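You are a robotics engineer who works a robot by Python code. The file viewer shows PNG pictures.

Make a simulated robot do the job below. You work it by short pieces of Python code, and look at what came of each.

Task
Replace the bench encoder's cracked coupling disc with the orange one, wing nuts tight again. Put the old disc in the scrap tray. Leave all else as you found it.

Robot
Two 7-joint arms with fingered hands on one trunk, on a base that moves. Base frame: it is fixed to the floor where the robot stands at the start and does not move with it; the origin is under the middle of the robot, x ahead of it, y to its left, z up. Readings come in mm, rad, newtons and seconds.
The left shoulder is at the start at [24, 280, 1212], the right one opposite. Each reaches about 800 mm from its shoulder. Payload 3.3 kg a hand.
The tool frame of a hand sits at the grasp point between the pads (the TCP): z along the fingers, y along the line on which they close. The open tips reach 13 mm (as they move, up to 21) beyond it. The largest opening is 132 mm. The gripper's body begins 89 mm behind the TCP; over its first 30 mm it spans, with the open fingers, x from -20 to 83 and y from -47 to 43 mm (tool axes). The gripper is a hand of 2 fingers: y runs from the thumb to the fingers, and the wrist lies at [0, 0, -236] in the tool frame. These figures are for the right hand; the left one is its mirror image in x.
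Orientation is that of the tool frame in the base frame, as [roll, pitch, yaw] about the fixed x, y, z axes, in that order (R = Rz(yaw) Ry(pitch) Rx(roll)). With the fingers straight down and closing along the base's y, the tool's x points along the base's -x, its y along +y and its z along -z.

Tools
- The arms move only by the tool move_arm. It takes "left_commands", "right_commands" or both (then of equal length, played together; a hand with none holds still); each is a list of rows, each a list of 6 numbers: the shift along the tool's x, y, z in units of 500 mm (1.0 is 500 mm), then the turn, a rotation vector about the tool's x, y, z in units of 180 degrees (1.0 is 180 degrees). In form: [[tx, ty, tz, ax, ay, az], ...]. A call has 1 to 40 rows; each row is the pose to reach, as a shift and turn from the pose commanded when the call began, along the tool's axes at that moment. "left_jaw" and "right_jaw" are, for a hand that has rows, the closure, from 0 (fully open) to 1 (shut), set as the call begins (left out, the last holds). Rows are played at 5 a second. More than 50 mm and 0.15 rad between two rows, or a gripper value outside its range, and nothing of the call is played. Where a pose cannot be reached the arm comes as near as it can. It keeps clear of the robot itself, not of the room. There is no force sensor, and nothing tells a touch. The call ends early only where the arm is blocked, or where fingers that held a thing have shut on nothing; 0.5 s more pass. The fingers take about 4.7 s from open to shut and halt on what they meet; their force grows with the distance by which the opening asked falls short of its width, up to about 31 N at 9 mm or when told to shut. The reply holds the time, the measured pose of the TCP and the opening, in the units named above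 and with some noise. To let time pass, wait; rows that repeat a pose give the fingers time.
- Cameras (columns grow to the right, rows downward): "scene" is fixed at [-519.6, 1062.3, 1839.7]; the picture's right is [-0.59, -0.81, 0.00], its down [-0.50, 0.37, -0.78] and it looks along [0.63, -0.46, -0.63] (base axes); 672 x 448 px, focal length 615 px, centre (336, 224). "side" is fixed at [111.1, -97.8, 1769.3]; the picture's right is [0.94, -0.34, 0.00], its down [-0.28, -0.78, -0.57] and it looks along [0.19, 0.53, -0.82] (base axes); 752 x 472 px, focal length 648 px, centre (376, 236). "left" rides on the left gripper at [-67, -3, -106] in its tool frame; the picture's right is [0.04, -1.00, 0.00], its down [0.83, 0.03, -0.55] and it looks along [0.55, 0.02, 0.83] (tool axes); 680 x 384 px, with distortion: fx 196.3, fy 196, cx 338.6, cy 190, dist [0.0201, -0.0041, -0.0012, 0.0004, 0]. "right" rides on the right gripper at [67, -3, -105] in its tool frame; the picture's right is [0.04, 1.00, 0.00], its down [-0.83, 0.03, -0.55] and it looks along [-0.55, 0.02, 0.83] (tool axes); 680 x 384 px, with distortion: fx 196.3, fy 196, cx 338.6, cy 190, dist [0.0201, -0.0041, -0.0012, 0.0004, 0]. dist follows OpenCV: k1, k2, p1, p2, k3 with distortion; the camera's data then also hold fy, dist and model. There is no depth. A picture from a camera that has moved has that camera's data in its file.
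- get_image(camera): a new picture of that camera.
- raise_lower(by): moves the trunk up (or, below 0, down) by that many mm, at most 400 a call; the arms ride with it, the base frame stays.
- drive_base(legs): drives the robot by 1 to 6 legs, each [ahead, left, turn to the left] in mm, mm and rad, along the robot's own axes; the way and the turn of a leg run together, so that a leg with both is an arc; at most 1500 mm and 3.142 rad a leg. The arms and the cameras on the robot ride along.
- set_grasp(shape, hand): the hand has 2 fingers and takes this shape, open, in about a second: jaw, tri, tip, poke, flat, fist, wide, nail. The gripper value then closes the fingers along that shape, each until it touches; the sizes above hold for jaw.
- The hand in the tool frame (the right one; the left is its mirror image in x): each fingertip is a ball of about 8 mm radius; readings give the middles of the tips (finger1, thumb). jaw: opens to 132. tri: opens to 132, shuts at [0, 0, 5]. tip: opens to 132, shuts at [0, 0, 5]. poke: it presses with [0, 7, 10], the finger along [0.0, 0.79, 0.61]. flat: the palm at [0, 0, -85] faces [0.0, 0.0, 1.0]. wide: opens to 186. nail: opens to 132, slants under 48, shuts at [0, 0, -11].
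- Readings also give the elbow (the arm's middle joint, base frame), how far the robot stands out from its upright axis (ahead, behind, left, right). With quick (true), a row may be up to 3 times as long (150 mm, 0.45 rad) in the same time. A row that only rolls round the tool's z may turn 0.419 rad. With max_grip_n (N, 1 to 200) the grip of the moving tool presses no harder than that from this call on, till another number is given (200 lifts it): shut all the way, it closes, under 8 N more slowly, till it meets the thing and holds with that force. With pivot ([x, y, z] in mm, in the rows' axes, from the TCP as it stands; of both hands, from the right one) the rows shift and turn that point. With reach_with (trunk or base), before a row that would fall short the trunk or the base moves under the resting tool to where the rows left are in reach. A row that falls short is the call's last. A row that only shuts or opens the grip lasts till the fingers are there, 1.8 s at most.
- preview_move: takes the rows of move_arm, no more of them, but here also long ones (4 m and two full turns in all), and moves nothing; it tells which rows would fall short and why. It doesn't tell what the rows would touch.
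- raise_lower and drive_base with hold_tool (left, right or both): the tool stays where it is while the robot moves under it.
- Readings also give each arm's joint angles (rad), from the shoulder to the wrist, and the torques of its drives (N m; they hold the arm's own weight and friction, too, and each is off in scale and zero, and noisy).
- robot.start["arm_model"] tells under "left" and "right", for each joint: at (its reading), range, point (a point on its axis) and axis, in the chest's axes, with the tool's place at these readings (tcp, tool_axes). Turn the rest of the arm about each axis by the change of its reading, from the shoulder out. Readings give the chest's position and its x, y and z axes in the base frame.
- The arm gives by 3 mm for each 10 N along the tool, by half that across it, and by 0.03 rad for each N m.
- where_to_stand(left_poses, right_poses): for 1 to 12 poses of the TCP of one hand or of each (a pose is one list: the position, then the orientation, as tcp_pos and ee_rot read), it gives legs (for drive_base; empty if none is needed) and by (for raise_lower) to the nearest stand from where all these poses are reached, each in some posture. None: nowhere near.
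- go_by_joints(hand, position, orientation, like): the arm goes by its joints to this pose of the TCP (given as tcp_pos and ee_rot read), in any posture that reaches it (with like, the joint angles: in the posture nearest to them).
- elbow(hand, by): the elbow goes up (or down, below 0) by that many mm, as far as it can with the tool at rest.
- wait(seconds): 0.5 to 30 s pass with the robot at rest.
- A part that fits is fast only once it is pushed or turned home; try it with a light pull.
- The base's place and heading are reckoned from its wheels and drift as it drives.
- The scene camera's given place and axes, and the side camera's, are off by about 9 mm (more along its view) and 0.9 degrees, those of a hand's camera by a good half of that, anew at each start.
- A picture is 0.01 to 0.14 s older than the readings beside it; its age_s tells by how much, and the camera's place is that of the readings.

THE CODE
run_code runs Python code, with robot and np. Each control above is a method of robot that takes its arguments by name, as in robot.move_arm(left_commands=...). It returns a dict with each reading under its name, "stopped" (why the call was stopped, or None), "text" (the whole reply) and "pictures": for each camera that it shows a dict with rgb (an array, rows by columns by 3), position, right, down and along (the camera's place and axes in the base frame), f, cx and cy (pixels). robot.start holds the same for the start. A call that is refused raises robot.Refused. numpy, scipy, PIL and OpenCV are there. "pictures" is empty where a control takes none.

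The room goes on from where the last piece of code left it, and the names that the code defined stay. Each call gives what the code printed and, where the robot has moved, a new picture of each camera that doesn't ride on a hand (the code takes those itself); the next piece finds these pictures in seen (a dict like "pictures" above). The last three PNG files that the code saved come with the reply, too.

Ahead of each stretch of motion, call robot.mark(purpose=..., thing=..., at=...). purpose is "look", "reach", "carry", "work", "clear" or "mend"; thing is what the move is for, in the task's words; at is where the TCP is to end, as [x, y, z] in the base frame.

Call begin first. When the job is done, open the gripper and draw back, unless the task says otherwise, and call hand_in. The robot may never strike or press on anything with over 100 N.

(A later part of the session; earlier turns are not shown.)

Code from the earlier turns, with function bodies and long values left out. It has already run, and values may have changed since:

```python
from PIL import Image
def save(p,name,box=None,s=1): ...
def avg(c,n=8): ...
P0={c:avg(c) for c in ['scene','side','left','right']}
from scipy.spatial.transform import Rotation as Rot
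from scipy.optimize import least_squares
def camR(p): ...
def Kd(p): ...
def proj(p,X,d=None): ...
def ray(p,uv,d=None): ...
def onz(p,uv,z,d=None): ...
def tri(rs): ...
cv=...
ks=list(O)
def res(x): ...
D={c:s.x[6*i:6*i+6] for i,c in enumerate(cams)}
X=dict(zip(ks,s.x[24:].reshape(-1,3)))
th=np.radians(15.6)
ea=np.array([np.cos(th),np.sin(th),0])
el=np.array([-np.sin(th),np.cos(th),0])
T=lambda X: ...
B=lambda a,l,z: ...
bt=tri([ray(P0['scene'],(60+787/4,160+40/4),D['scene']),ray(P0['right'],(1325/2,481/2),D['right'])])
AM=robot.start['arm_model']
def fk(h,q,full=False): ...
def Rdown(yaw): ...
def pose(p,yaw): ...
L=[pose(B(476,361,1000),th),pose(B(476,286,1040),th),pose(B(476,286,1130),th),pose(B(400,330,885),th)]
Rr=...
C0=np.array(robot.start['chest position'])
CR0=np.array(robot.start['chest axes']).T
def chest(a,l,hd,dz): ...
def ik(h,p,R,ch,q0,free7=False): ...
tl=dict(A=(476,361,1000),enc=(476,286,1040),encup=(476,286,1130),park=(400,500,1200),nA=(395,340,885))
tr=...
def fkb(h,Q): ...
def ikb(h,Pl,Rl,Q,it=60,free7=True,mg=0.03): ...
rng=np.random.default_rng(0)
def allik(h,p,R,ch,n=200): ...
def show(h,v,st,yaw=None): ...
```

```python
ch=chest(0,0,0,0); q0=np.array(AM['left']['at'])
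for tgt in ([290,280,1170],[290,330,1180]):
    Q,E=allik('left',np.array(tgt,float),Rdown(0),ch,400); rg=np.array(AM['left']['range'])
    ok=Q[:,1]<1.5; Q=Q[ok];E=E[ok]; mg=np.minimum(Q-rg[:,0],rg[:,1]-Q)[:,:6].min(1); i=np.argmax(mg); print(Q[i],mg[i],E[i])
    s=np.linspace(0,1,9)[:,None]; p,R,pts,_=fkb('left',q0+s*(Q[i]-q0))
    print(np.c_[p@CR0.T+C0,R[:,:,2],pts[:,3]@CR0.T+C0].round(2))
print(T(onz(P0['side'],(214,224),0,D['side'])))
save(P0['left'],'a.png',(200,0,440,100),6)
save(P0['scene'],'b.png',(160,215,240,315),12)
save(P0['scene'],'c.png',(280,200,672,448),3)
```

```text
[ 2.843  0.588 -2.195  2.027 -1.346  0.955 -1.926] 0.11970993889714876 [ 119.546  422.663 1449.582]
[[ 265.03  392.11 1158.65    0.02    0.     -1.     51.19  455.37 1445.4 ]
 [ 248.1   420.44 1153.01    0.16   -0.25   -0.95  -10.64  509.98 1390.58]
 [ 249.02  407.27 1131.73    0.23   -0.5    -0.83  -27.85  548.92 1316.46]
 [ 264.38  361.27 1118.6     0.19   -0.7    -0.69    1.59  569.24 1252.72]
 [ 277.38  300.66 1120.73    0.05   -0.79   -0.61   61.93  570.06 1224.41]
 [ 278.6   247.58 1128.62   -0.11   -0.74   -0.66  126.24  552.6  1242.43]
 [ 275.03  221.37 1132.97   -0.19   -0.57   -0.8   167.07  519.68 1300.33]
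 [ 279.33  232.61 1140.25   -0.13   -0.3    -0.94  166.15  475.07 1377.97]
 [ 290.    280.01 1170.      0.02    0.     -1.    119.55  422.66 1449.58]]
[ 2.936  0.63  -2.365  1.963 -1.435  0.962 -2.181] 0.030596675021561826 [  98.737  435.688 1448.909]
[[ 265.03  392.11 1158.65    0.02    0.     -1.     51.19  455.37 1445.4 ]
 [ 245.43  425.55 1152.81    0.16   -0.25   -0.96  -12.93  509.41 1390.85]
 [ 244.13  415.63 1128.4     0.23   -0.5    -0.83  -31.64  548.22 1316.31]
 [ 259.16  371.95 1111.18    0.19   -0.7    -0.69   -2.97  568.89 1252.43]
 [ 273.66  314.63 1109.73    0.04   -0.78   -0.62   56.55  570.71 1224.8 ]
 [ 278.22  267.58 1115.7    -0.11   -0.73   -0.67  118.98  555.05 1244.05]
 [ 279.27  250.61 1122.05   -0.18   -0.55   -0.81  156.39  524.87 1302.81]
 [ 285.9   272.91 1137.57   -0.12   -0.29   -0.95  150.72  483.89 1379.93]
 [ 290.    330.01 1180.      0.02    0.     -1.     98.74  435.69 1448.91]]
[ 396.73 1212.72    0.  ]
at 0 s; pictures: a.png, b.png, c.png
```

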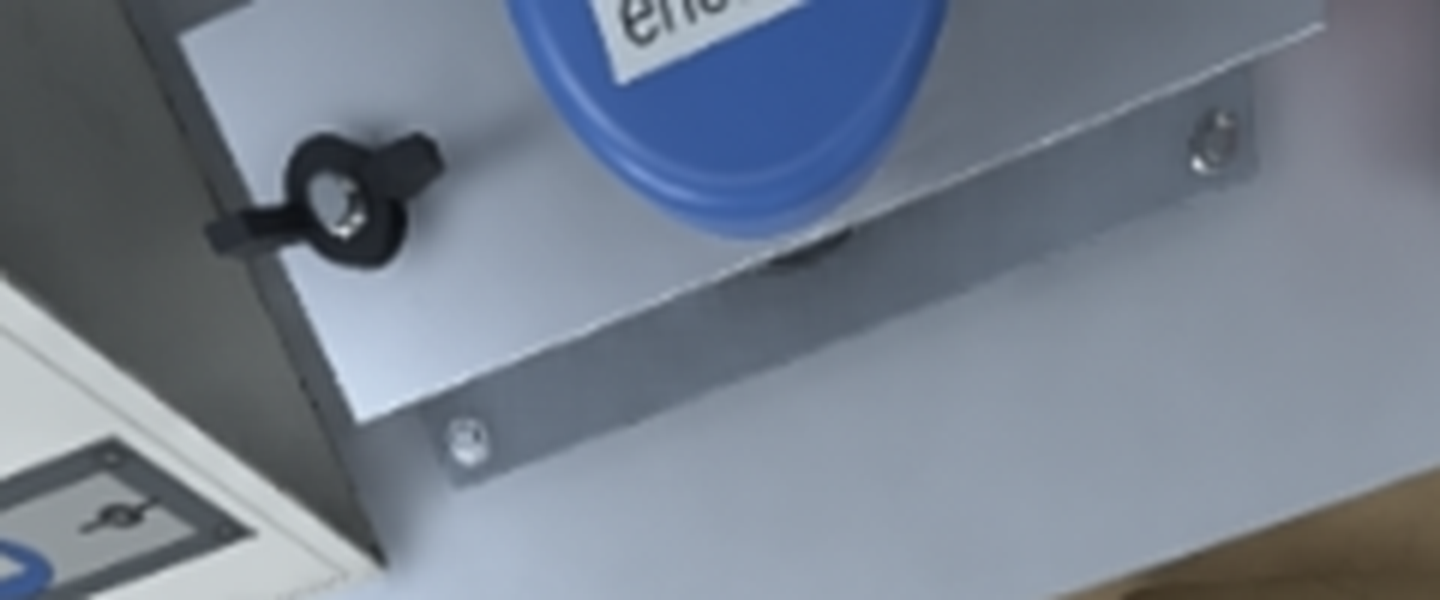

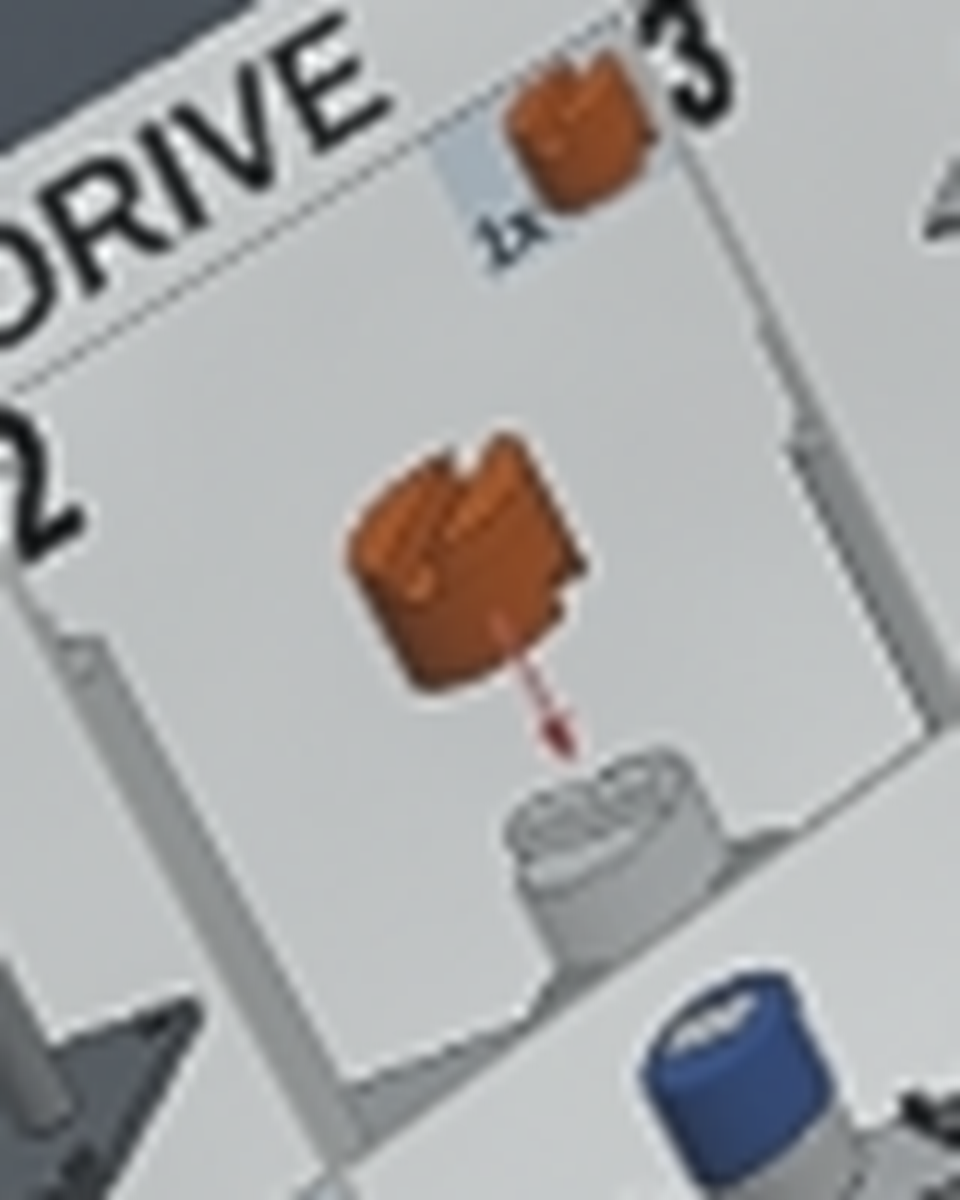

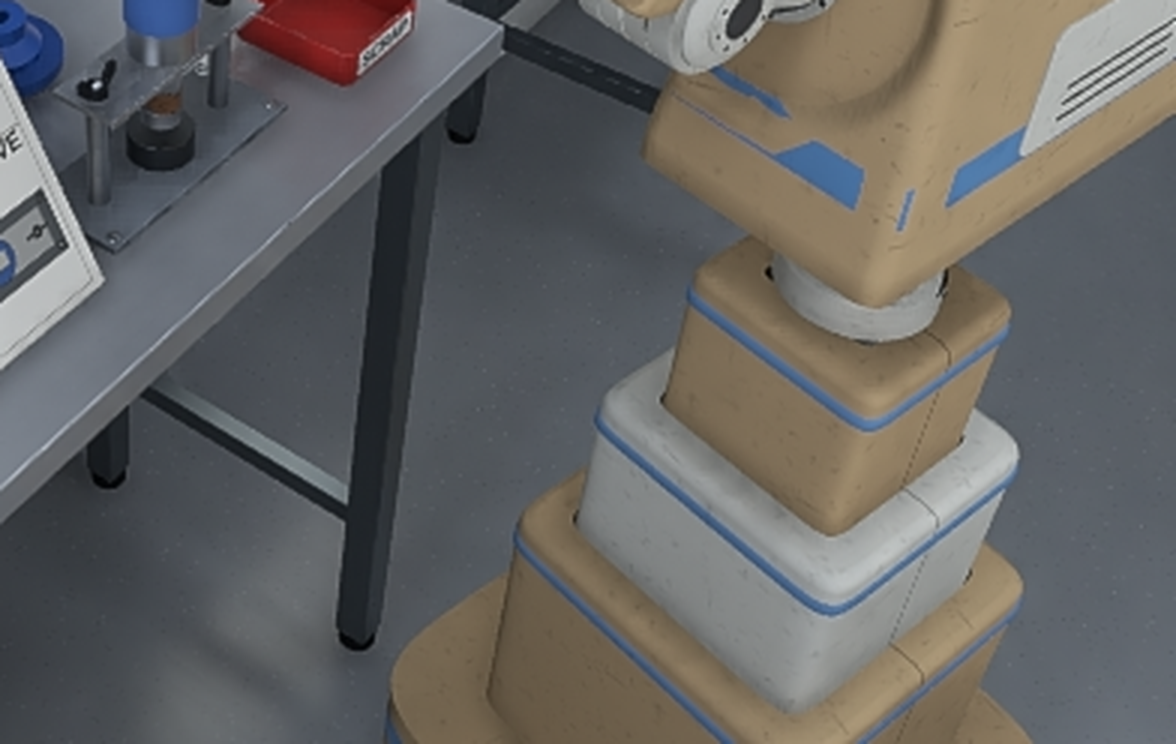

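```python
pr=[(548,5),(556,70),(562,105),(575,123),(600,131),(660,135),(725,137),(748,128),(762,105),(772,55),(780,5)]
pl=[(942,195),(940,165),(928,150),(910,147),(733,215),(731,270),(732,325),(742,341),(765,345)]
ps=[(500,578),(440,610),(400,650),(390,690),(1000,718)]
for z in (150,220,290):
    print(z,'R',[tuple(onz(P0['right'],(u/2,v/2),z,D['right'])[:2].round().astype(int).tolist()) for u,v in pr])
    print(z,'L',[tuple(onz(P0['left'],(u/2,v/2),z,D['left'])[:2].round().astype(int).tolist()) for u,v in pl])
    print(z,'S',[tuple(onz(P0['scene'],(280+u/3,200+v/3),z,D['scene'])[:2].round().astype(int).tolist()) for u,v in ps])
for st in [(125,315,th,0)]:
    for k in ['A','enc','encup']: show('left',tl[k],st)
    for k in ['B','old','new','newup']: show('right',tr[k],st)
```

```text
150 R [(24, -264), (137, -262), (205, -256), (241, -228), (255, -165), (256, -10), (254, 160), (232, 217), (183, 245), (87, 252), (2, 254)]
150 L [(137, -281), (206, -253), (240, -214), (248, -169), (115, 251), (-32, 250), (-205, 241), (-263, 207), (-280, 133)]
150 S [(265, 24), (273, 106), (261, 174), (232, 215), (-161, -271)]
220 R [(35, -247), (141, -245), (205, -239), (239, -212), (252, -153), (254, -7), (251, 153), (231, 206), (185, 233), (94, 240), (14, 242)]
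220 L [(150, -239), (214, -213), (246, -176), (254, -133), (129, 260), (-9, 259), (-171, 250), (-225, 219), (-241, 149)]
220 S [(233, 67), (241, 145), (229, 211), (201, 250), (-176, -216)]
290 R [(46, -230), (145, -228), (205, -223), (237, -197), (250, -142), (251, -5), (249, 145), (230, 196), (186, 220), (101, 227), (26, 229)]
290 L [(163, -196), (223, -172), (252, -137), (259, -98), (143, 268), (15, 268), (-137, 260), (-187, 230), (-202, 165)]
290 S [(201, 110), (208, 185), (197, 248), (170, 285), (-190, -161)]
left (476, 361, 1000) 35
      [ 2.18 -0.06 -1.98  1.65 -1.08  0.54 -1.41] 0.34 [ 396.  551. 1363.]
left (476, 286, 1040) 44
      [ 2.18 -0.32 -1.86  1.23 -1.3   0.68 -1.57] 0.08 [ 375.  477. 1354.]
left (476, 286, 1130) 36
      [ 2.62 -0.37 -2.27  1.28 -0.56  1.19 -1.18] 0.04 [ 300.  471. 1430.]
right (476, 211, 1000) 34
      [ 2.24  0.1  -2.07  1.84 -0.99  0.52  1.72] 0.48 [ 389.   30. 1379.]
right (476, 286, 925) 39
      [ 1.92 -0.12 -1.94  1.56 -1.16  0.33  1.69] 0.28 [ 423.   97. 1294.]
right (667, 36, 885) 123
      [ 1.24  0.1   0.11  0.39 -1.1  -1.64 -0.6 ] 0.35 [ 430.    2. 1138.]
      [ 1.27 -0.12 -0.06  0.33  1.12 -1.59 -2.56] 0.28 [ 431.   70. 1147.]
      [ 0.97  0.   -0.04  0.92  0.1  -1.88 -1.65] 0.13 [ 402.   36. 1067.]
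      [ 1.65 -0.02  2.54  0.47  1.07  0.86  2.5 ] 0.03 [ 441.   25. 1208.]
right (667, 36, 1020) 35
      [ 1.58 -0.11 -0.32  0.13  1.22 -1.91 -2.66] 0.09 [ 437.   75. 1237.]
      [ 1.56  0.09  0.38  0.18 -1.23 -1.97 -0.47] 0.04 [ 438.   -2. 1229.]
at 0 s; pictures: none, as the robot has not moved
```

```python
robot.mark(purpose='reach',thing='wing nuts of the bench encoder',at=[290,260,1170])
r=robot.go_by_joints(hand='left',position=[290,260,1170],orientation=[np.pi,0,np.pi],like=[2.84,0.5,-2.2,2.03,-1.2,0.95,-1.9])
print(r['text'])
if not r['stopped']:
    robot.mark(purpose='reach',thing='bench encoder',at=B(372,335,1251).tolist())
    r=robot.drive_base(legs=[[48,312,0.272]])
    print(r['text'])
```

```text
Traceback (most recent call last):
  File "code9", line 3, in <module>
    r=robot.go_by_joints(hand='left',position=[290,260,1170],orientation=[np.pi,0,np.pi],like=[2.84,0.5,-2.2,2.03,-1.2,0.95,-1.9])
Refused: it found no way there; nothing moved
at 0 s; pictures: scene, side
```

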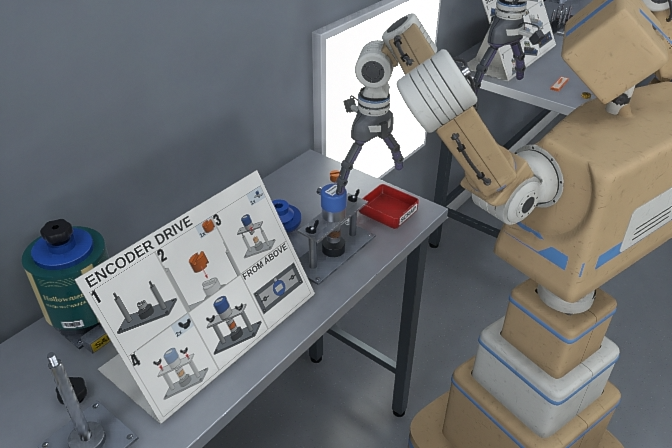

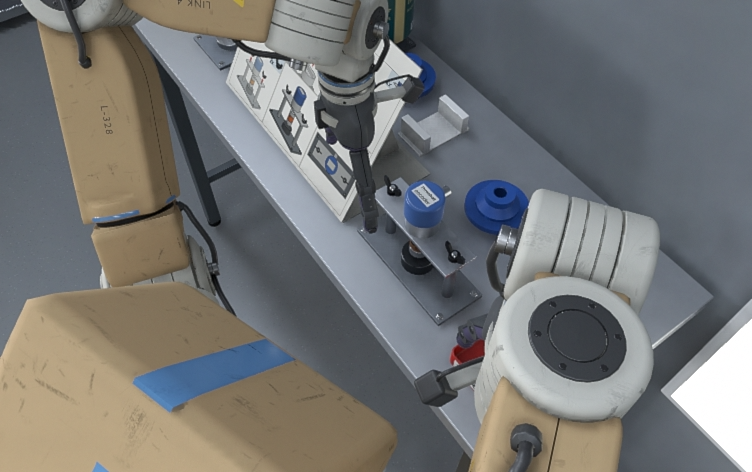

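```python
def rowsfor(p0,R0,poses):
    return [list(np.r_[R0.T@(np.array(p)-p0)/500,Rot.from_matrix(R0.T@R).as_rotvec()/np.pi].astype(float)) for p,R in poses]
S=robot.start
def meas(h,S_=None):
    S_=S_ or S; return np.array(S_[h+'_tcp_pos']),Rot.from_euler('xyz',S_[h+'_ee_rot']).as_matrix()
for tgt in ([290,260,1170],[290,280,1200],[320,300,1160],[340,280,1160],[300,300,1130]):
    Q,E=allik('left',np.array(tgt,float),Rdown(0),ch,400); rg=np.array(AM['left']['range'])
    ok=Q[:,1]<1.5; Q=Q[ok];E=E[ok]
    if not len(Q): print(tgt,'none'); continue
    mg=np.minimum(Q-rg[:,0],rg[:,1]-Q)[:,:6].min(1); i=np.argmax(mg)
    s=np.linspace(0,1,21)[:,None]; p,R,pts,_=fkb('left',q0+s*(Q[i]-q0)); p=p@CR0.T+C0
    print(tgt,Q[i],round(mg[i],2),'min',p.min(0).round(),'max',p.max(0).round())
    print(robot.preview_move(left_commands=rowsfor(*meas('left'),[(tgt,Rdown(0))]))['text'])
print(robot.preview_move(left_commands=rowsfor(*meas('left'),[([336,56,1100],Rdown(0)),([336,-19,1100],Rdown(0))]),right_commands=rowsfor(*meas('right'),[([336,-300,1100],Rdown(0))]*2))['text'])
```

```text
[290, 260, 1170] [ 2.816  0.552 -2.144  2.027 -1.313  0.962 -1.847] 0.15 min [ 248.  207. 1122.] max [ 290.  419. 1170.]
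every row is in reach
left fingertips at the last pose, as now bent (base frame): [[289.0, 333.0, 1166.0], [289.0, 184.0, 1166.0]]
[290, 280, 1200] [ 2.907  0.517 -2.244  1.917 -1.405  1.044 -2.054] 0.06 min [ 247.  220. 1125.] max [ 290.  421. 1200.]
left hand would fall short: row 1 (row 1: joint 2, 5 at its end (1 is at the shoulder); short by 17.0 mm and 0.0 rad; another posture of the arm reaches the last pose; with reach_with the robot looks for a place from which the rows are in reach)
left fingertips at the last pose, as now bent (base frame): [[289.0, 353.0, 1196.0], [289.0, 204.0, 1196.0]]
[320, 300, 1160] [ 2.819  0.553 -2.339  1.924 -1.299  0.916 -2.051] 0.15 min [ 249.  224. 1105.] max [ 320.  425. 1160.]
every row is in reach
left fingertips at the last pose, as now bent (base frame): [[319.0, 373.0, 1156.0], [319.0, 224.0, 1156.0]]
[340, 280, 1160] [ 2.755  0.475 -2.32   1.835 -1.273  0.923 -2.038] 0.19 min [ 253.  210. 1105.] max [ 340.  424. 1160.]
left hand would fall short: row 1 (row 1: joint 2, 5 at its end (1 is at the shoulder); short by 17.0 mm and 0.0 rad; another posture of the arm reaches the last pose; with reach_with the robot looks for a place from which the rows are in reach)
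left fingertips at the last pose, as now bent (base frame): [[339.0, 354.0, 1156.0], [339.0, 205.0, 1156.0]]
[300, 300, 1130] [ 2.785  0.659 -2.267  2.099 -1.276  0.827 -1.907] 0.18 min [ 246.  230. 1098.] max [ 300.  425. 1159.]
every row is in reach
left fingertips at the last pose, as now bent (base frame): [[299.0, 374.0, 1126.0], [299.0, 225.0, 1126.0]]
left hand would fall short: row 1, 2 (row 1: joint 2, 5 at its end (1 is at the shoulder); short by 182.0 mm and 0.0 rad; the last pose is in reach with the trunk moved by 250.0 mm; with reach_with the robot looks for a place from which the rows are in reach)
left fingertips at the last pose, as now bent (base frame): [[335.0, 55.0, 1096.0], [335.0, -94.0, 1096.0]]
right fingertips at the last pose, as now bent (base frame): [[335.0, -227.0, 1097.0], [335.0, -375.0, 1097.0]]
at 0 s; pictures: scene, side
```

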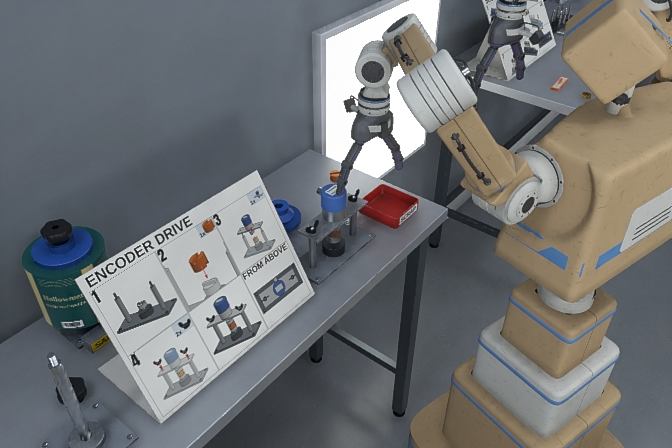

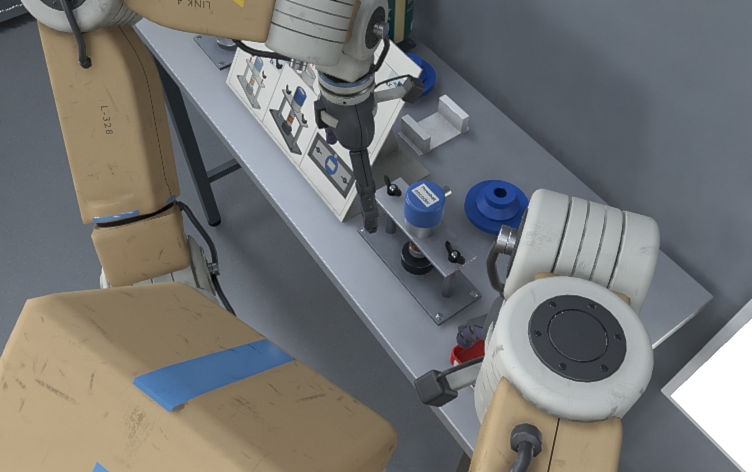

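```python
done=False
for tgt in ([290,280,1170],[280,300,1170],[270,320,1165],[265,350,1160],[265,380,1150],[270,330,1120]):
    Q,E=allik('left',np.array(tgt,float),Rdown(0),ch,600); rg=np.array(AM['left']['range'])
    ok=Q[:,1]<1.5; Q=Q[ok]
    if not len(Q): print(tgt,'none'); continue
    mg=np.minimum(Q-rg[:,0],rg[:,1]-Q)[:,:6].min(1); i=np.argmax(mg)
    try:
        robot.mark(purpose='reach',thing='wing nuts of the bench encoder',at=tgt)
        r=robot.go_by_joints(hand='left',position=tgt,orientation=[np.pi,0,np.pi],like=Q[i].tolist()); S=r
        print(tgt,r['text']); done=True; break
    except robot.Refused as e: print(tgt,Q[i],e)
```

```text
[290, 280, 1170] [ 2.849  0.585 -2.205  2.028 -1.336  0.957 -1.924] it found no way there; nothing moved
[280, 300, 1170] [ 2.889  0.644 -2.229  2.062 -1.385  0.955 -1.981] it found no way there; nothing moved
[270, 320, 1165] [ 2.926  0.708 -2.26   2.107 -1.424  0.94  -2.027] it found no way there; nothing moved
[265, 350, 1160] none
[265, 380, 1150] [ 2.914 -0.348  2.215  2.146  0.782  0.975 -1.791] it found no way there; nothing moved
[270, 330, 1120] [ 2.855  0.805 -2.277  2.233 -1.355  0.806 -1.932] it found no way there; nothing moved
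at 0 s; pictures: scene, side
```

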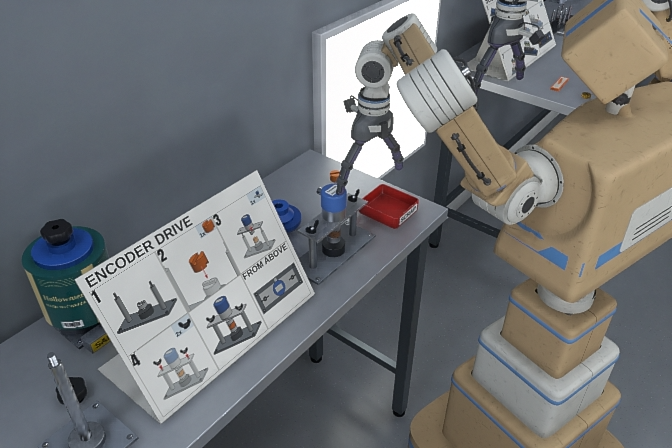

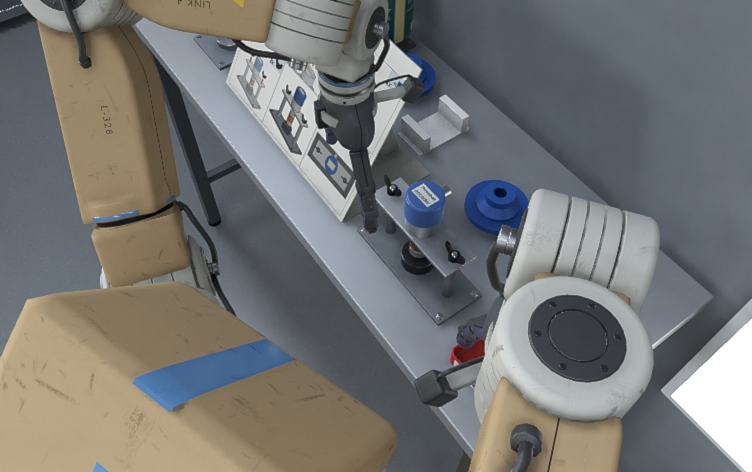

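```python
def pv(h,pts,yaw=0):
    t=robot.preview_move(**{h+'_commands':rowsfor(*meas(h),[(p,Rdown(yaw)) for p in pts])})['text']; print(h,pts,t.split('\n')[0])
for p in ([336,19,1130],[336,19,1040],[336,0,1040],[336,-19,925],[336,-56,1000],[336,-94,1000],[336,56,1000],[300,56,1000],[527,-269,885],[527,-269,1000],[255,-115,885],[325,-235,930]):
    pv('right',[p])
```

```text
right [[336, 19, 1130]] every row is in reach
right [[336, 19, 1040]] right hand would fall short: row 1 (row 1: the arm would meet the robot's body; short by 44.0 mm and 0.0 rad; the last pose is in reach with the trunk moved by -50.0 mm; with reach_with the robot looks for a place from which the rows are in reach)
right [[336, 0, 1040]] every row is in reach
right [[336, -19, 925]] every row is in reach
right [[336, -56, 1000]] every row is in reach
right [[336, -94, 1000]] every row is in reach
right [[336, 56, 1000]] right hand would fall short: row 1 (row 1: the arm would meet the robot's body; short by 156.0 mm and 0.0 rad; no clear posture reaches the last pose from here; it does with the base 71.0 mm ahead and 71.0 to the left; it does with the tool turned by [0.192, 0.192, 0.0] rad about the base axes; with reach_with the robot looks for a place from which the rows are in reach)
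right [[300, 56, 1000]] right hand would fall short: row 1 (row 1: the arm would meet the robot's body; short by 122.0 mm and 0.0 rad; the last pose is in reach with the trunk moved by -200.0 mm; with reach_with the robot looks for a place from which the rows are in reach)
right [[527, -269, 885]] every row is in reach
right [[527, -269, 1000]] every row is in reach
right [[255, -115, 885]] every row is in reach
right [[325, -235, 930]] every row is in reach
at 0 s; pictures: scene, side
```

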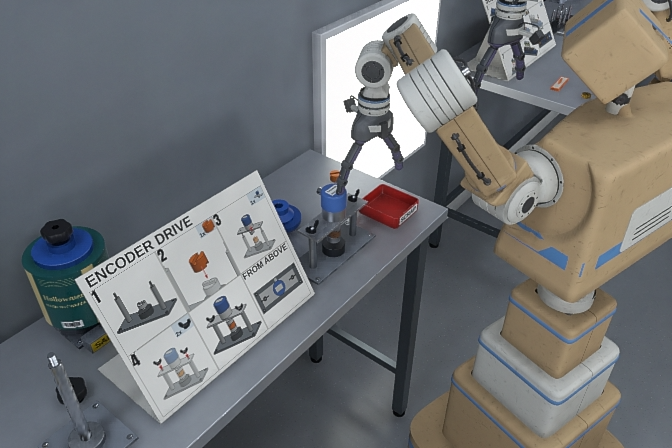

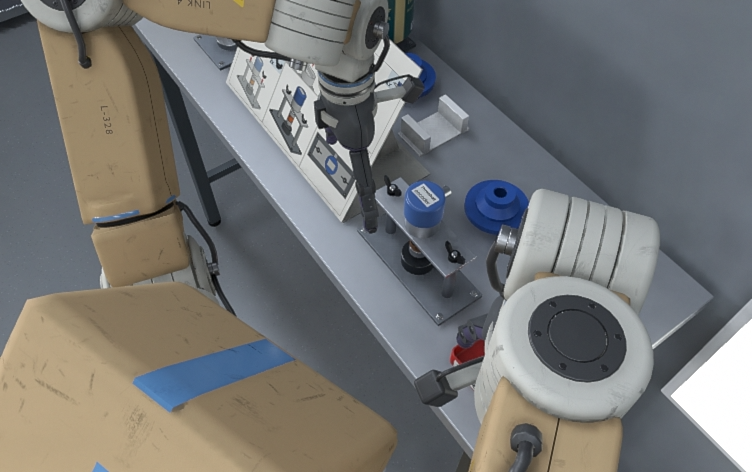

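```python
def okp(h,pts,yaw=0):
    return robot.preview_move(**{h+'_commands':rowsfor(*meas(h),[(p,Rdown(yaw)) for p in pts])})['text'].startswith('every')
import time; t0=time.time()
for x in (300,340,380):
    for z in (925,985,1040,1100,1160,1220):
        best=None
        for y in (-40,-20,0,20,40,60):
            if okp('right',[[x,y,z]]): best=y
            else: break
        print(x,z,best,end=' | ')
    print()
for z in (885,945,985,1045,1085):
    print(z,[(x,okp('right',[[x,-269,z]])) for x in (500,520,540,560)])
print(time.time()-t0)
for p in ([361,476,1000],[381,404,1040],[401,331,1000],[381,404,925]): pv('left',[p],th)
```

```text
300 925 -20 | 300 985 -20 | 300 1040 20 | 300 1100 20 | 300 1160 40 | 300 1220 40 | 
340 925 -20 | 340 985 -20 | 340 1040 0 | 340 1100 0 | 340 1160 20 | 340 1220 20 | 
380 925 -40 | 380 985 -20 | 380 1040 -20 | 380 1100 -20 | 380 1160 -20 | 380 1220 -20 | 
885 [(500, True), (520, True), (540, True), (560, False)]
945 [(500, True), (520, True), (540, True), (560, False)]
985 [(500, True), (520, True), (540, True), (560, False)]
1045 [(500, True), (520, True), (540, False), (560, False)]
1085 [(500, True), (520, False), (540, False), (560, False)]
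6.46351170539856
left [[361, 476, 1000]] every row is in reach
left [[381, 404, 1040]] every row is in reach
left [[401, 331, 1000]] every row is in reach
left [[381, 404, 925]] every row is in reach
at 0 s; pictures: scene, side
```

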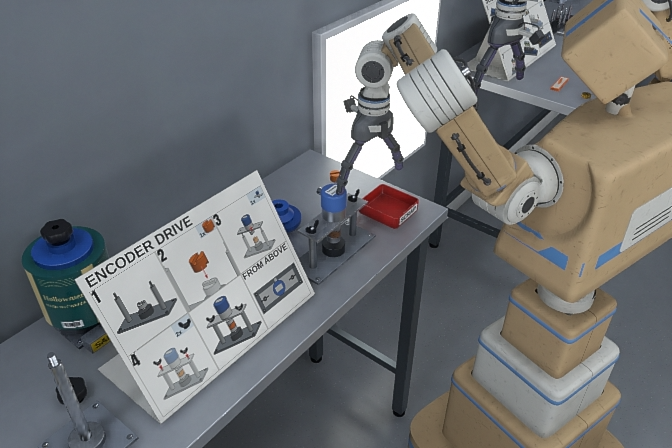

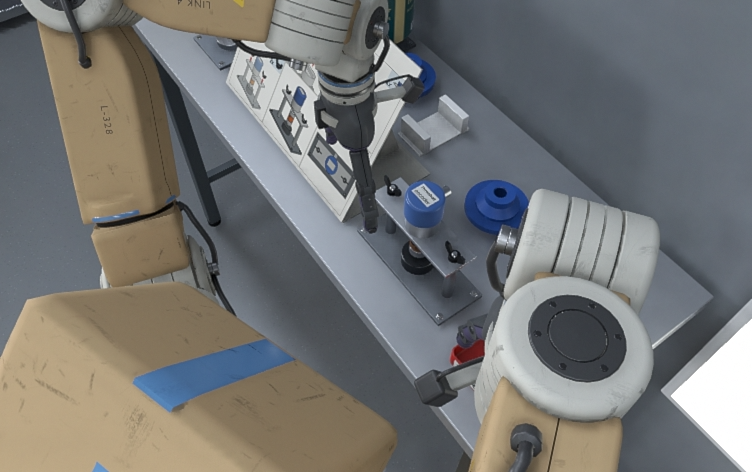

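```python
def trio(**o): 
    return tri([ray(P0[c],cv[c](*uv) if c!='left' else (200+uv[0]/6,uv[1]/6),D[c]) for c,uv in o.items()])
w=[trio(left=(225,232),side=(185,387),scene=(343,485),right=(1160,340)),trio(left=(422,157),side=(233,448),scene=(284,533),right=(1050,350)),
   trio(side=(431,650),scene=(590,298),right=(738,415)),trio(side=(490,718),scene=(535,345),right=(645,428))]
for x in w: print(T(x))
def pvs(h,poses):
    print(robot.preview_move(**{h+'_commands':rowsfor(*CMD[h],poses)})['text'].split('\n')[0])
CMD={h:(meas(h)[0],Rdown(0)) for h in ('left','right')}
for l in (361,211):
    pvs('left',[(B(476,l,1000),Rdown(y)) for y in [th,0,-0.3,-0.6,-0.9,-1.2]])
    pvs('left',[(B(476,l,1000),Rdown(y)) for y in [th,1.5,3,4,4.5,4.8,5.1,5.4,5.7]])
    pvs('left',[(B(476,l,1020),Rdown(y)) for y in [th,1.5,3]]+[(B(390,l,1020),Rdown(th+np.pi)),(B(390,l,885),Rdown(th+np.pi))])
```

```text
[ 466.963  365.196 1021.494]
[484.741 355.329 983.382]
[ 461.496  215.404 1024.514]
[489.453 205.259 980.436]
left hand would fall short: row 5, 6 (row 5: joint 2, 7 at its end (1 is at the shoulder); short by 2.0 mm and 0.209 rad; another posture of the arm reaches the last pose; with reach_with the robot looks for a place from which the rows are in reach)
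left hand would fall short: row 4, 5, 6, 7, 8, 9 (row 4: joint 2, 7 at its end (1 is at the shoulder); short by 1.0 mm and 1.588 rad; another posture of the arm reaches the last pose; with reach_with the robot looks for a place from which the rows are in reach)
left hand would fall short: row 4, 5 (row 4: joint 2, 7 at its end (1 is at the shoulder); short by 31.0 mm and 2.164 rad; another posture of the arm reaches the last pose; with reach_with the robot looks for a place from which the rows are in reach)
left hand would fall short: row 6 (row 6: joint 2, 7 at its end (1 is at the shoulder); short by 2.0 mm and 0.262 rad; another posture of the arm reaches the last pose; with reach_with the robot looks for a place from which the rows are in reach)
left hand would fall short: row 4, 5, 6, 7, 8 (row 4: joint 2, 7 at its end (1 is at the shoulder); short by 3.0 mm and 1.326 rad; another posture of the arm reaches the last pose; with reach_with the robot looks for a place from which the rows are in reach)
left hand would fall short: row 4, 5 (row 4: joint 2, 7 at its end (1 is at the shoulder); short by 24.0 mm and 1.71 rad; another posture of the arm reaches the last pose; with reach_with the robot looks for a place from which the rows are in reach)
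at 0 s; pictures: scene, side
```

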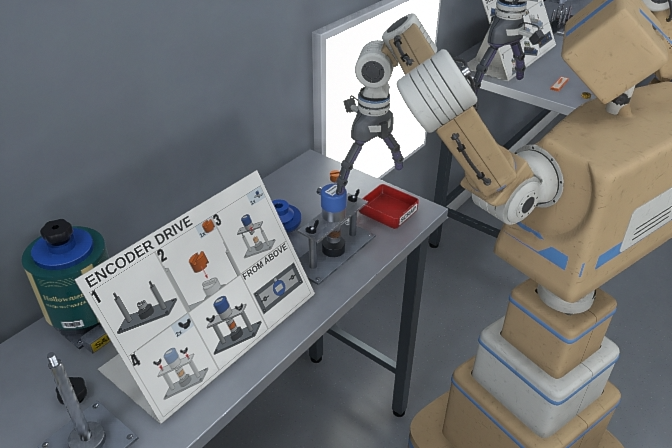

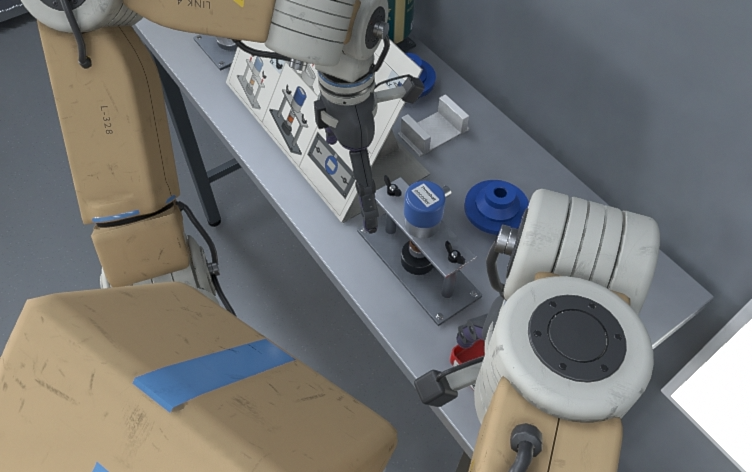

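```python
w=[trio(left=(225,232),side=(185,387),scene=(284,533),right=(1160,340)),trio(left=(422,157),side=(233,448),scene=(343,485),right=(1050,350)),
   trio(side=(431,650),scene=(535,345),right=(738,415)),trio(side=(490,718),scene=(590,298),right=(645,428))]
for x in w: print(T(x))
# commanded state: x,y,z,yaw (unwrapped), fingers straight down
CM={h:np.r_[meas(h)[0],0.0] for h in ('left','right')}
def rows4(h,W):
    c=CM[h]; R0=Rdown(c[3])
    return [[*map(float,R0.T@(np.array(w[:3])-c[:3])/500),0.0,0.0,float(-(w[3]-c[3])/np.pi)] for w in W]
def W(a,l,z,yaw): return np.r_[B(a,l,z),yaw]
def pv4(h,Ws): print(robot.preview_move(**{h+'_commands':rows4(h,Ws)})['text'].split('\n')[0])
for l in (361,211):
    pv4('left',[W(476,l,1000,y) for y in [th,1.5,3,4,4.5,4.8,5.1,5.4,5.7]])
    pv4('left',[W(476,l,1020,y) for y in [th,1.5,3]]+[W(390,l,1020,th+np.pi),W(390,l,885,th+np.pi)])
pv4('left',[W(476,211,1020,th),W(570,190,1020,th),W(570,190,885,th)])
pv4('left',[W(476,361,1020,th),W(555,350,1020,th),W(555,350,885,th)])
q=np.array(AM['left']['at'])
for v in [(476,361,1080),(476,361,1000),(390,361,885),(476,211,1000),(390,211,885),(476,286,1040),(570,190,885)]:
    q,e,elb=ik('left',B(*v),Rdown(th),ch,q,True); print(v,q.round(2),round(e,1),T(elb).round())
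```

```text
[ 476.377  378.52  1003.422]
[ 475.137  343.226 1001.845]
[ 475.789  228.516 1002.489]
[ 474.162  192.864 1004.024]
every row is in reach
every row is in reach
left hand would fall short: row 8, 9 (row 8: joint 5, 7 at its end (1 is at the shoulder); short by 1.0 mm and 0.175 rad; another posture of the arm reaches the last pose; with reach_with the robot looks for a place from which the rows are in reach)
every row is in reach
left hand would fall short: row 2, 3 (row 2: joint 2, 5 at its end (1 is at the shoulder); short by 50.0 mm and 0.017 rad; another posture of the arm reaches the last pose; with reach_with the robot looks for a place from which the rows are in reach)
every row is in reach
(476, 361, 1080) [-0.41  2.44  0.26  1.63 -1.16  0.74 -2.34] 0.0 [ 262.  408. 1407.]
(476, 361, 1000) [-0.55  2.33  0.28  1.73 -1.03  0.54 -2.23] 0.0 [ 283.  427. 1370.]
(390, 361, 885) [-0.65  2.08  0.18  2.1  -0.91  0.08 -2.08] 0.0 [ 275.  475. 1311.]
(476, 211, 1000) [-0.78  2.57  0.66  1.78 -1.03  0.52 -1.81] 0.0 [ 328.  349. 1373.]
(390, 211, 885) [-1.01  2.48  0.64  2.16 -0.87  0.06 -1.55] 0.0 [ 352.  364. 1317.]
(476, 286, 1040) [-0.59  2.45  0.5   1.76 -1.11  0.61 -2.05] 0.0 [ 293.  391. 1390.]
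(570, 190, 885) [-1.15  2.57  0.68  1.46 -0.8   0.35 -1.96] 35.3 [ 370.  337. 1291.]
at 0 s; pictures: scene, side
```

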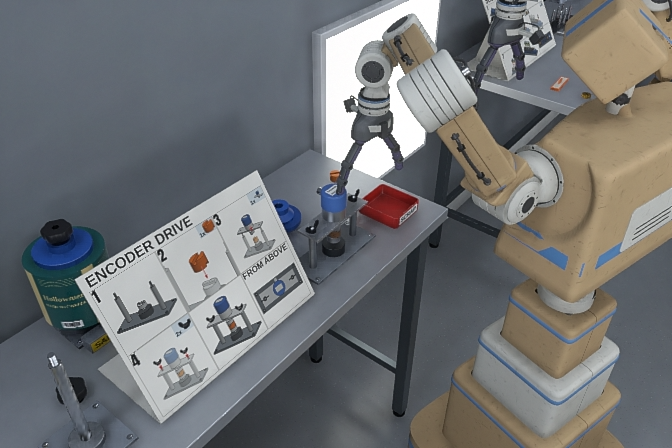

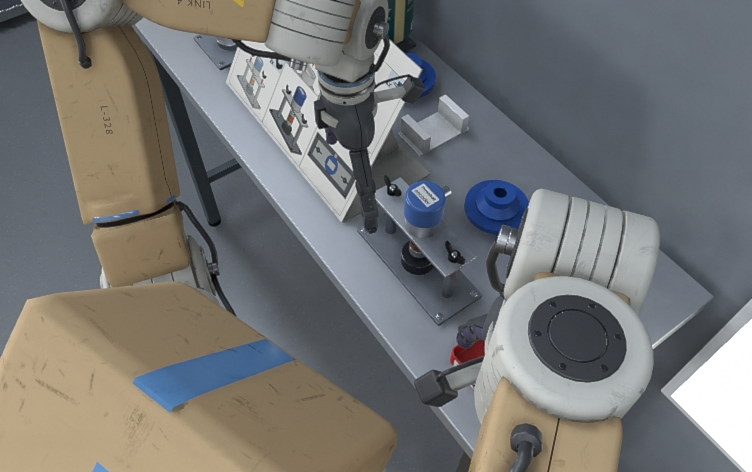

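```python
def path(c,way,step=40,rstep=0.14,rnd=20,ease=True):
    # polyline with rounded corners, in a metric where one row is 1
    sc=np.array([1/step]*3+[1/rstep]); P=[np.array(c,float)]+[np.array(w,float) for w in way]
    pts=[P[0]]
    for i in range(1,len(P)-1):
        a,b,d=P[i-1],P[i],P[i+1]; la=np.linalg.norm((a-b)[:3])+1e-6; ld=np.linalg.norm((d-b)[:3])+1e-6
        r_=rnd[i-1] if hasattr(rnd,'__len__') else rnd
        u=b+(a-b)*min(.5,r_/la); v=b+(d-b)*min(.5,r_/ld)
        pts+=[(1-t)**2*u+2*t*(1-t)*b+t*t*v for t in np.linspace(0,1,9)]
    pts=np.array(pts+[P[-1]]); d=np.diff(pts,axis=0)*sc
    s=np.r_[0,np.cumsum(np.maximum(np.linalg.norm(d[:,:3],axis=1),np.abs(d[:,3]))+1e-9)]
    n=max(1,int(np.ceil(s[-1]+(1.0 if ease else 0)))); wt=np.ones(n)
    if ease and n>1: wt[0]=.6; wt[-1]=.4
    t=np.cumsum(wt)/wt.sum()*s[-1]
    return [np.array([np.interp(x,s,pts[:,k]) for k in range(4)]) for x in t]
def yawof(R): return np.arctan2(-R[1,0],-R[0,0])
def rep(h,r=None):
    r=r or S; p,R=meas(h,r); e=Rot.from_matrix(R@Rdown(CM[h][3]).T).as_rotvec()
    print('t',r['time_s'],h,'cmd',T(CM[h][:3]).round(1),round(CM[h][3],3),'err',T(p-CM[h][:3]).round(2),T(e).round(4),'w',r[h+'_width'],'stop',r['stopped'])
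    print('    q',r[h+'_joint angles'],'tq',r[h+'_joint torques'],'tips',r[h+'_fingertips'])
def play(h,Ws,width=None,jaw=None,**kw):
    global S
    a={h+'_commands':rows4(h,Ws)}
    if width is not None: jaw=1-width/132
    if jaw is not None: a[h+'_jaw']=float(jaw)
    S=robot.move_arm(**a,**kw); CM[h]=np.array(Ws[-1],float); rep(h)
    ex=[l for l in S['text'].split('\n') if l.split(':')[0] not in S]
    if ex: print('    ',ex)
    return S
def go(h,way,width=None,jaw=None,step=40,rstep=0.14,rnd=20,ease=True,**kw):
    return play(h,path(CM[h],way,step,rstep,rnd,ease),width,jaw,**kw)
PIC={}
def snap(name,c='left',n=6):
    rs=[robot.get_image(camera=c) for _ in range(n)]; ps=[r['pictures'][c] for r in rs]
    p=dict(ps[-1]); p['rgb']=np.mean([q['rgb'].astype(float) for q in ps],0)
    for k in ['position','right','down','along']: p[k]=np.mean([q[k] for q in ps],0)
    p['cam']=c; p['rs']=[{k:v for k,v in r.items() if k!='pictures'} for r in rs]; p['CM']={h:CM[h].copy() for h in CM}
    PIC[name]=p; return p
robot.mark(purpose='reach',thing='left wing nut',at=B(476,361,1000).tolist())
go('left',[W(470,358,1115,th),W(476,361,1060,th)],width=56,rnd=40)
p=snap('A1'); save(p,'a.png',None,2); print(p['rs'][0].keys())
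```

```text
t 2.5 left cmd [ 476.  361. 1060.] 0.272 err [-0.03  0.21  1.9 ] [ 0.002  0.003 -0.001] w 56.3 stop None
    q [-0.41, 2.407, 0.26, 1.688, -1.134, 0.693, -2.293] tq [10.26, 6.44, 3.6, -2.74, -0.05, -0.1, 0.01] tips [[0.1, 36.1, 5.0], [0.8, -35.8, 4.3]]
dict_keys(['stopped', 'text', 'taken'])
at 2 s; pictures: scene, side, a.png
```

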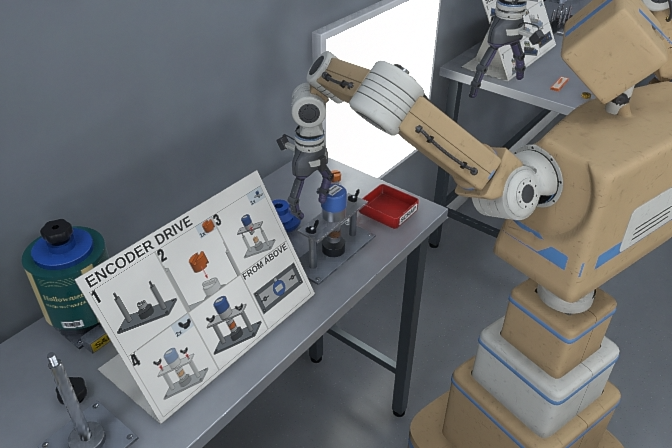

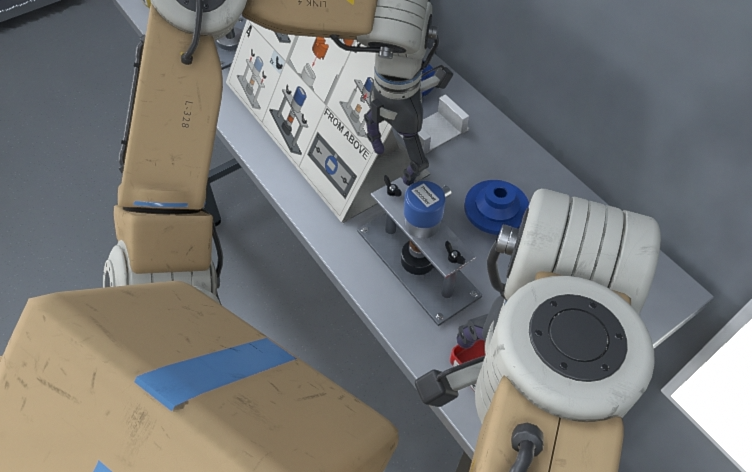

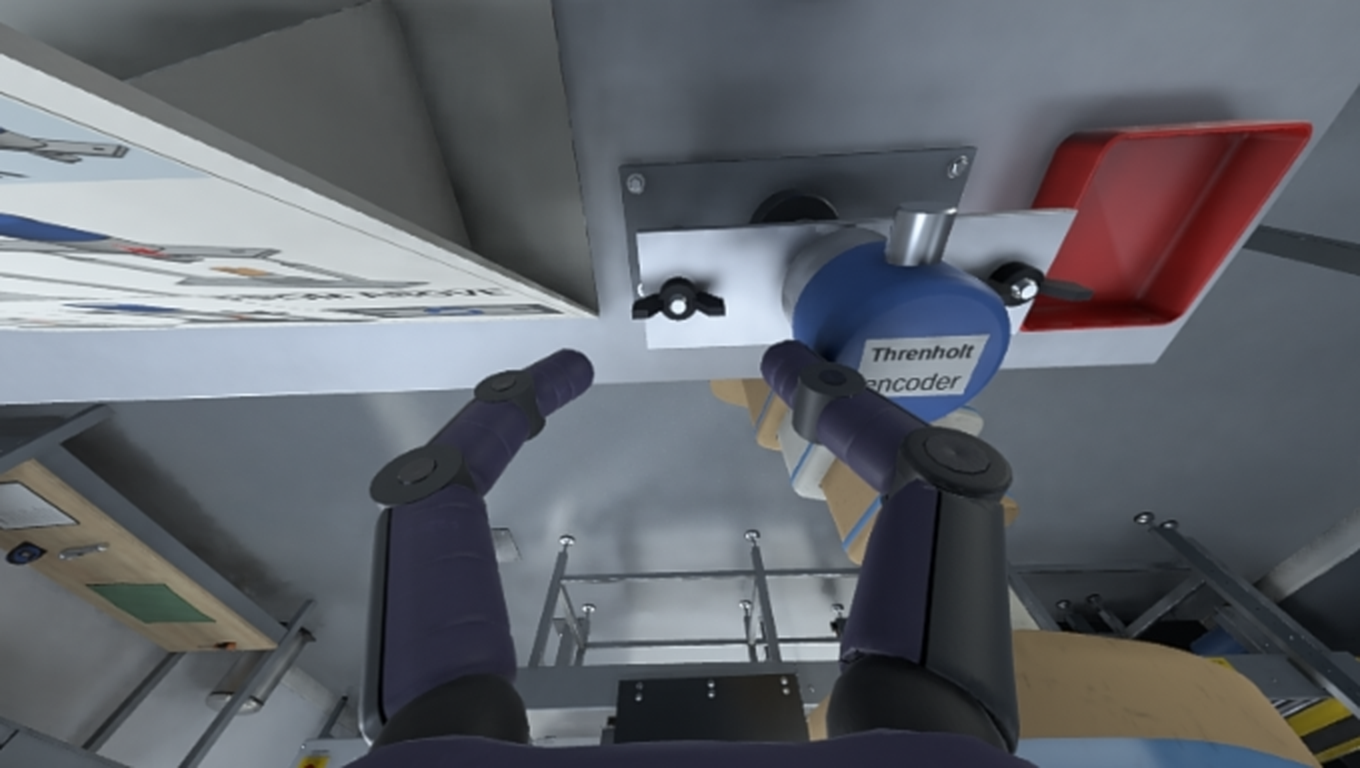

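```python
p=PIC['A1']; print(p['rs'][0])
save(p,'a.png',(300,65,400,185),10); save(p,'b.png',(430,65,560,215),8)
s1=snap('A1side','side'); s2=snap('A1scene','scene')
def mont(items,name):
    ims=[]
    for p,box,s in items:
        im=Image.fromarray(np.asarray(p['rgb']).clip(0,255).astype(np.uint8)).crop(box); ims.append(im.resize((int(im.width*s),int(im.height*s)),Image.BICUBIC))
    o=Image.new('RGB',(sum(i.width for i in ims),max(i.height for i in ims))); x=0
    for i in ims: o.paste(i,(x,0)); x+=i.width
    o.save(name)
mont([(s1,(360,60,480,280),5),(s2,(270,120,370,260),8)],'c.png')
```

```text
{'stopped': None, 'text': 'taken', 'taken': ''}
at 2 s; pictures: a.png, b.png, c.png
```

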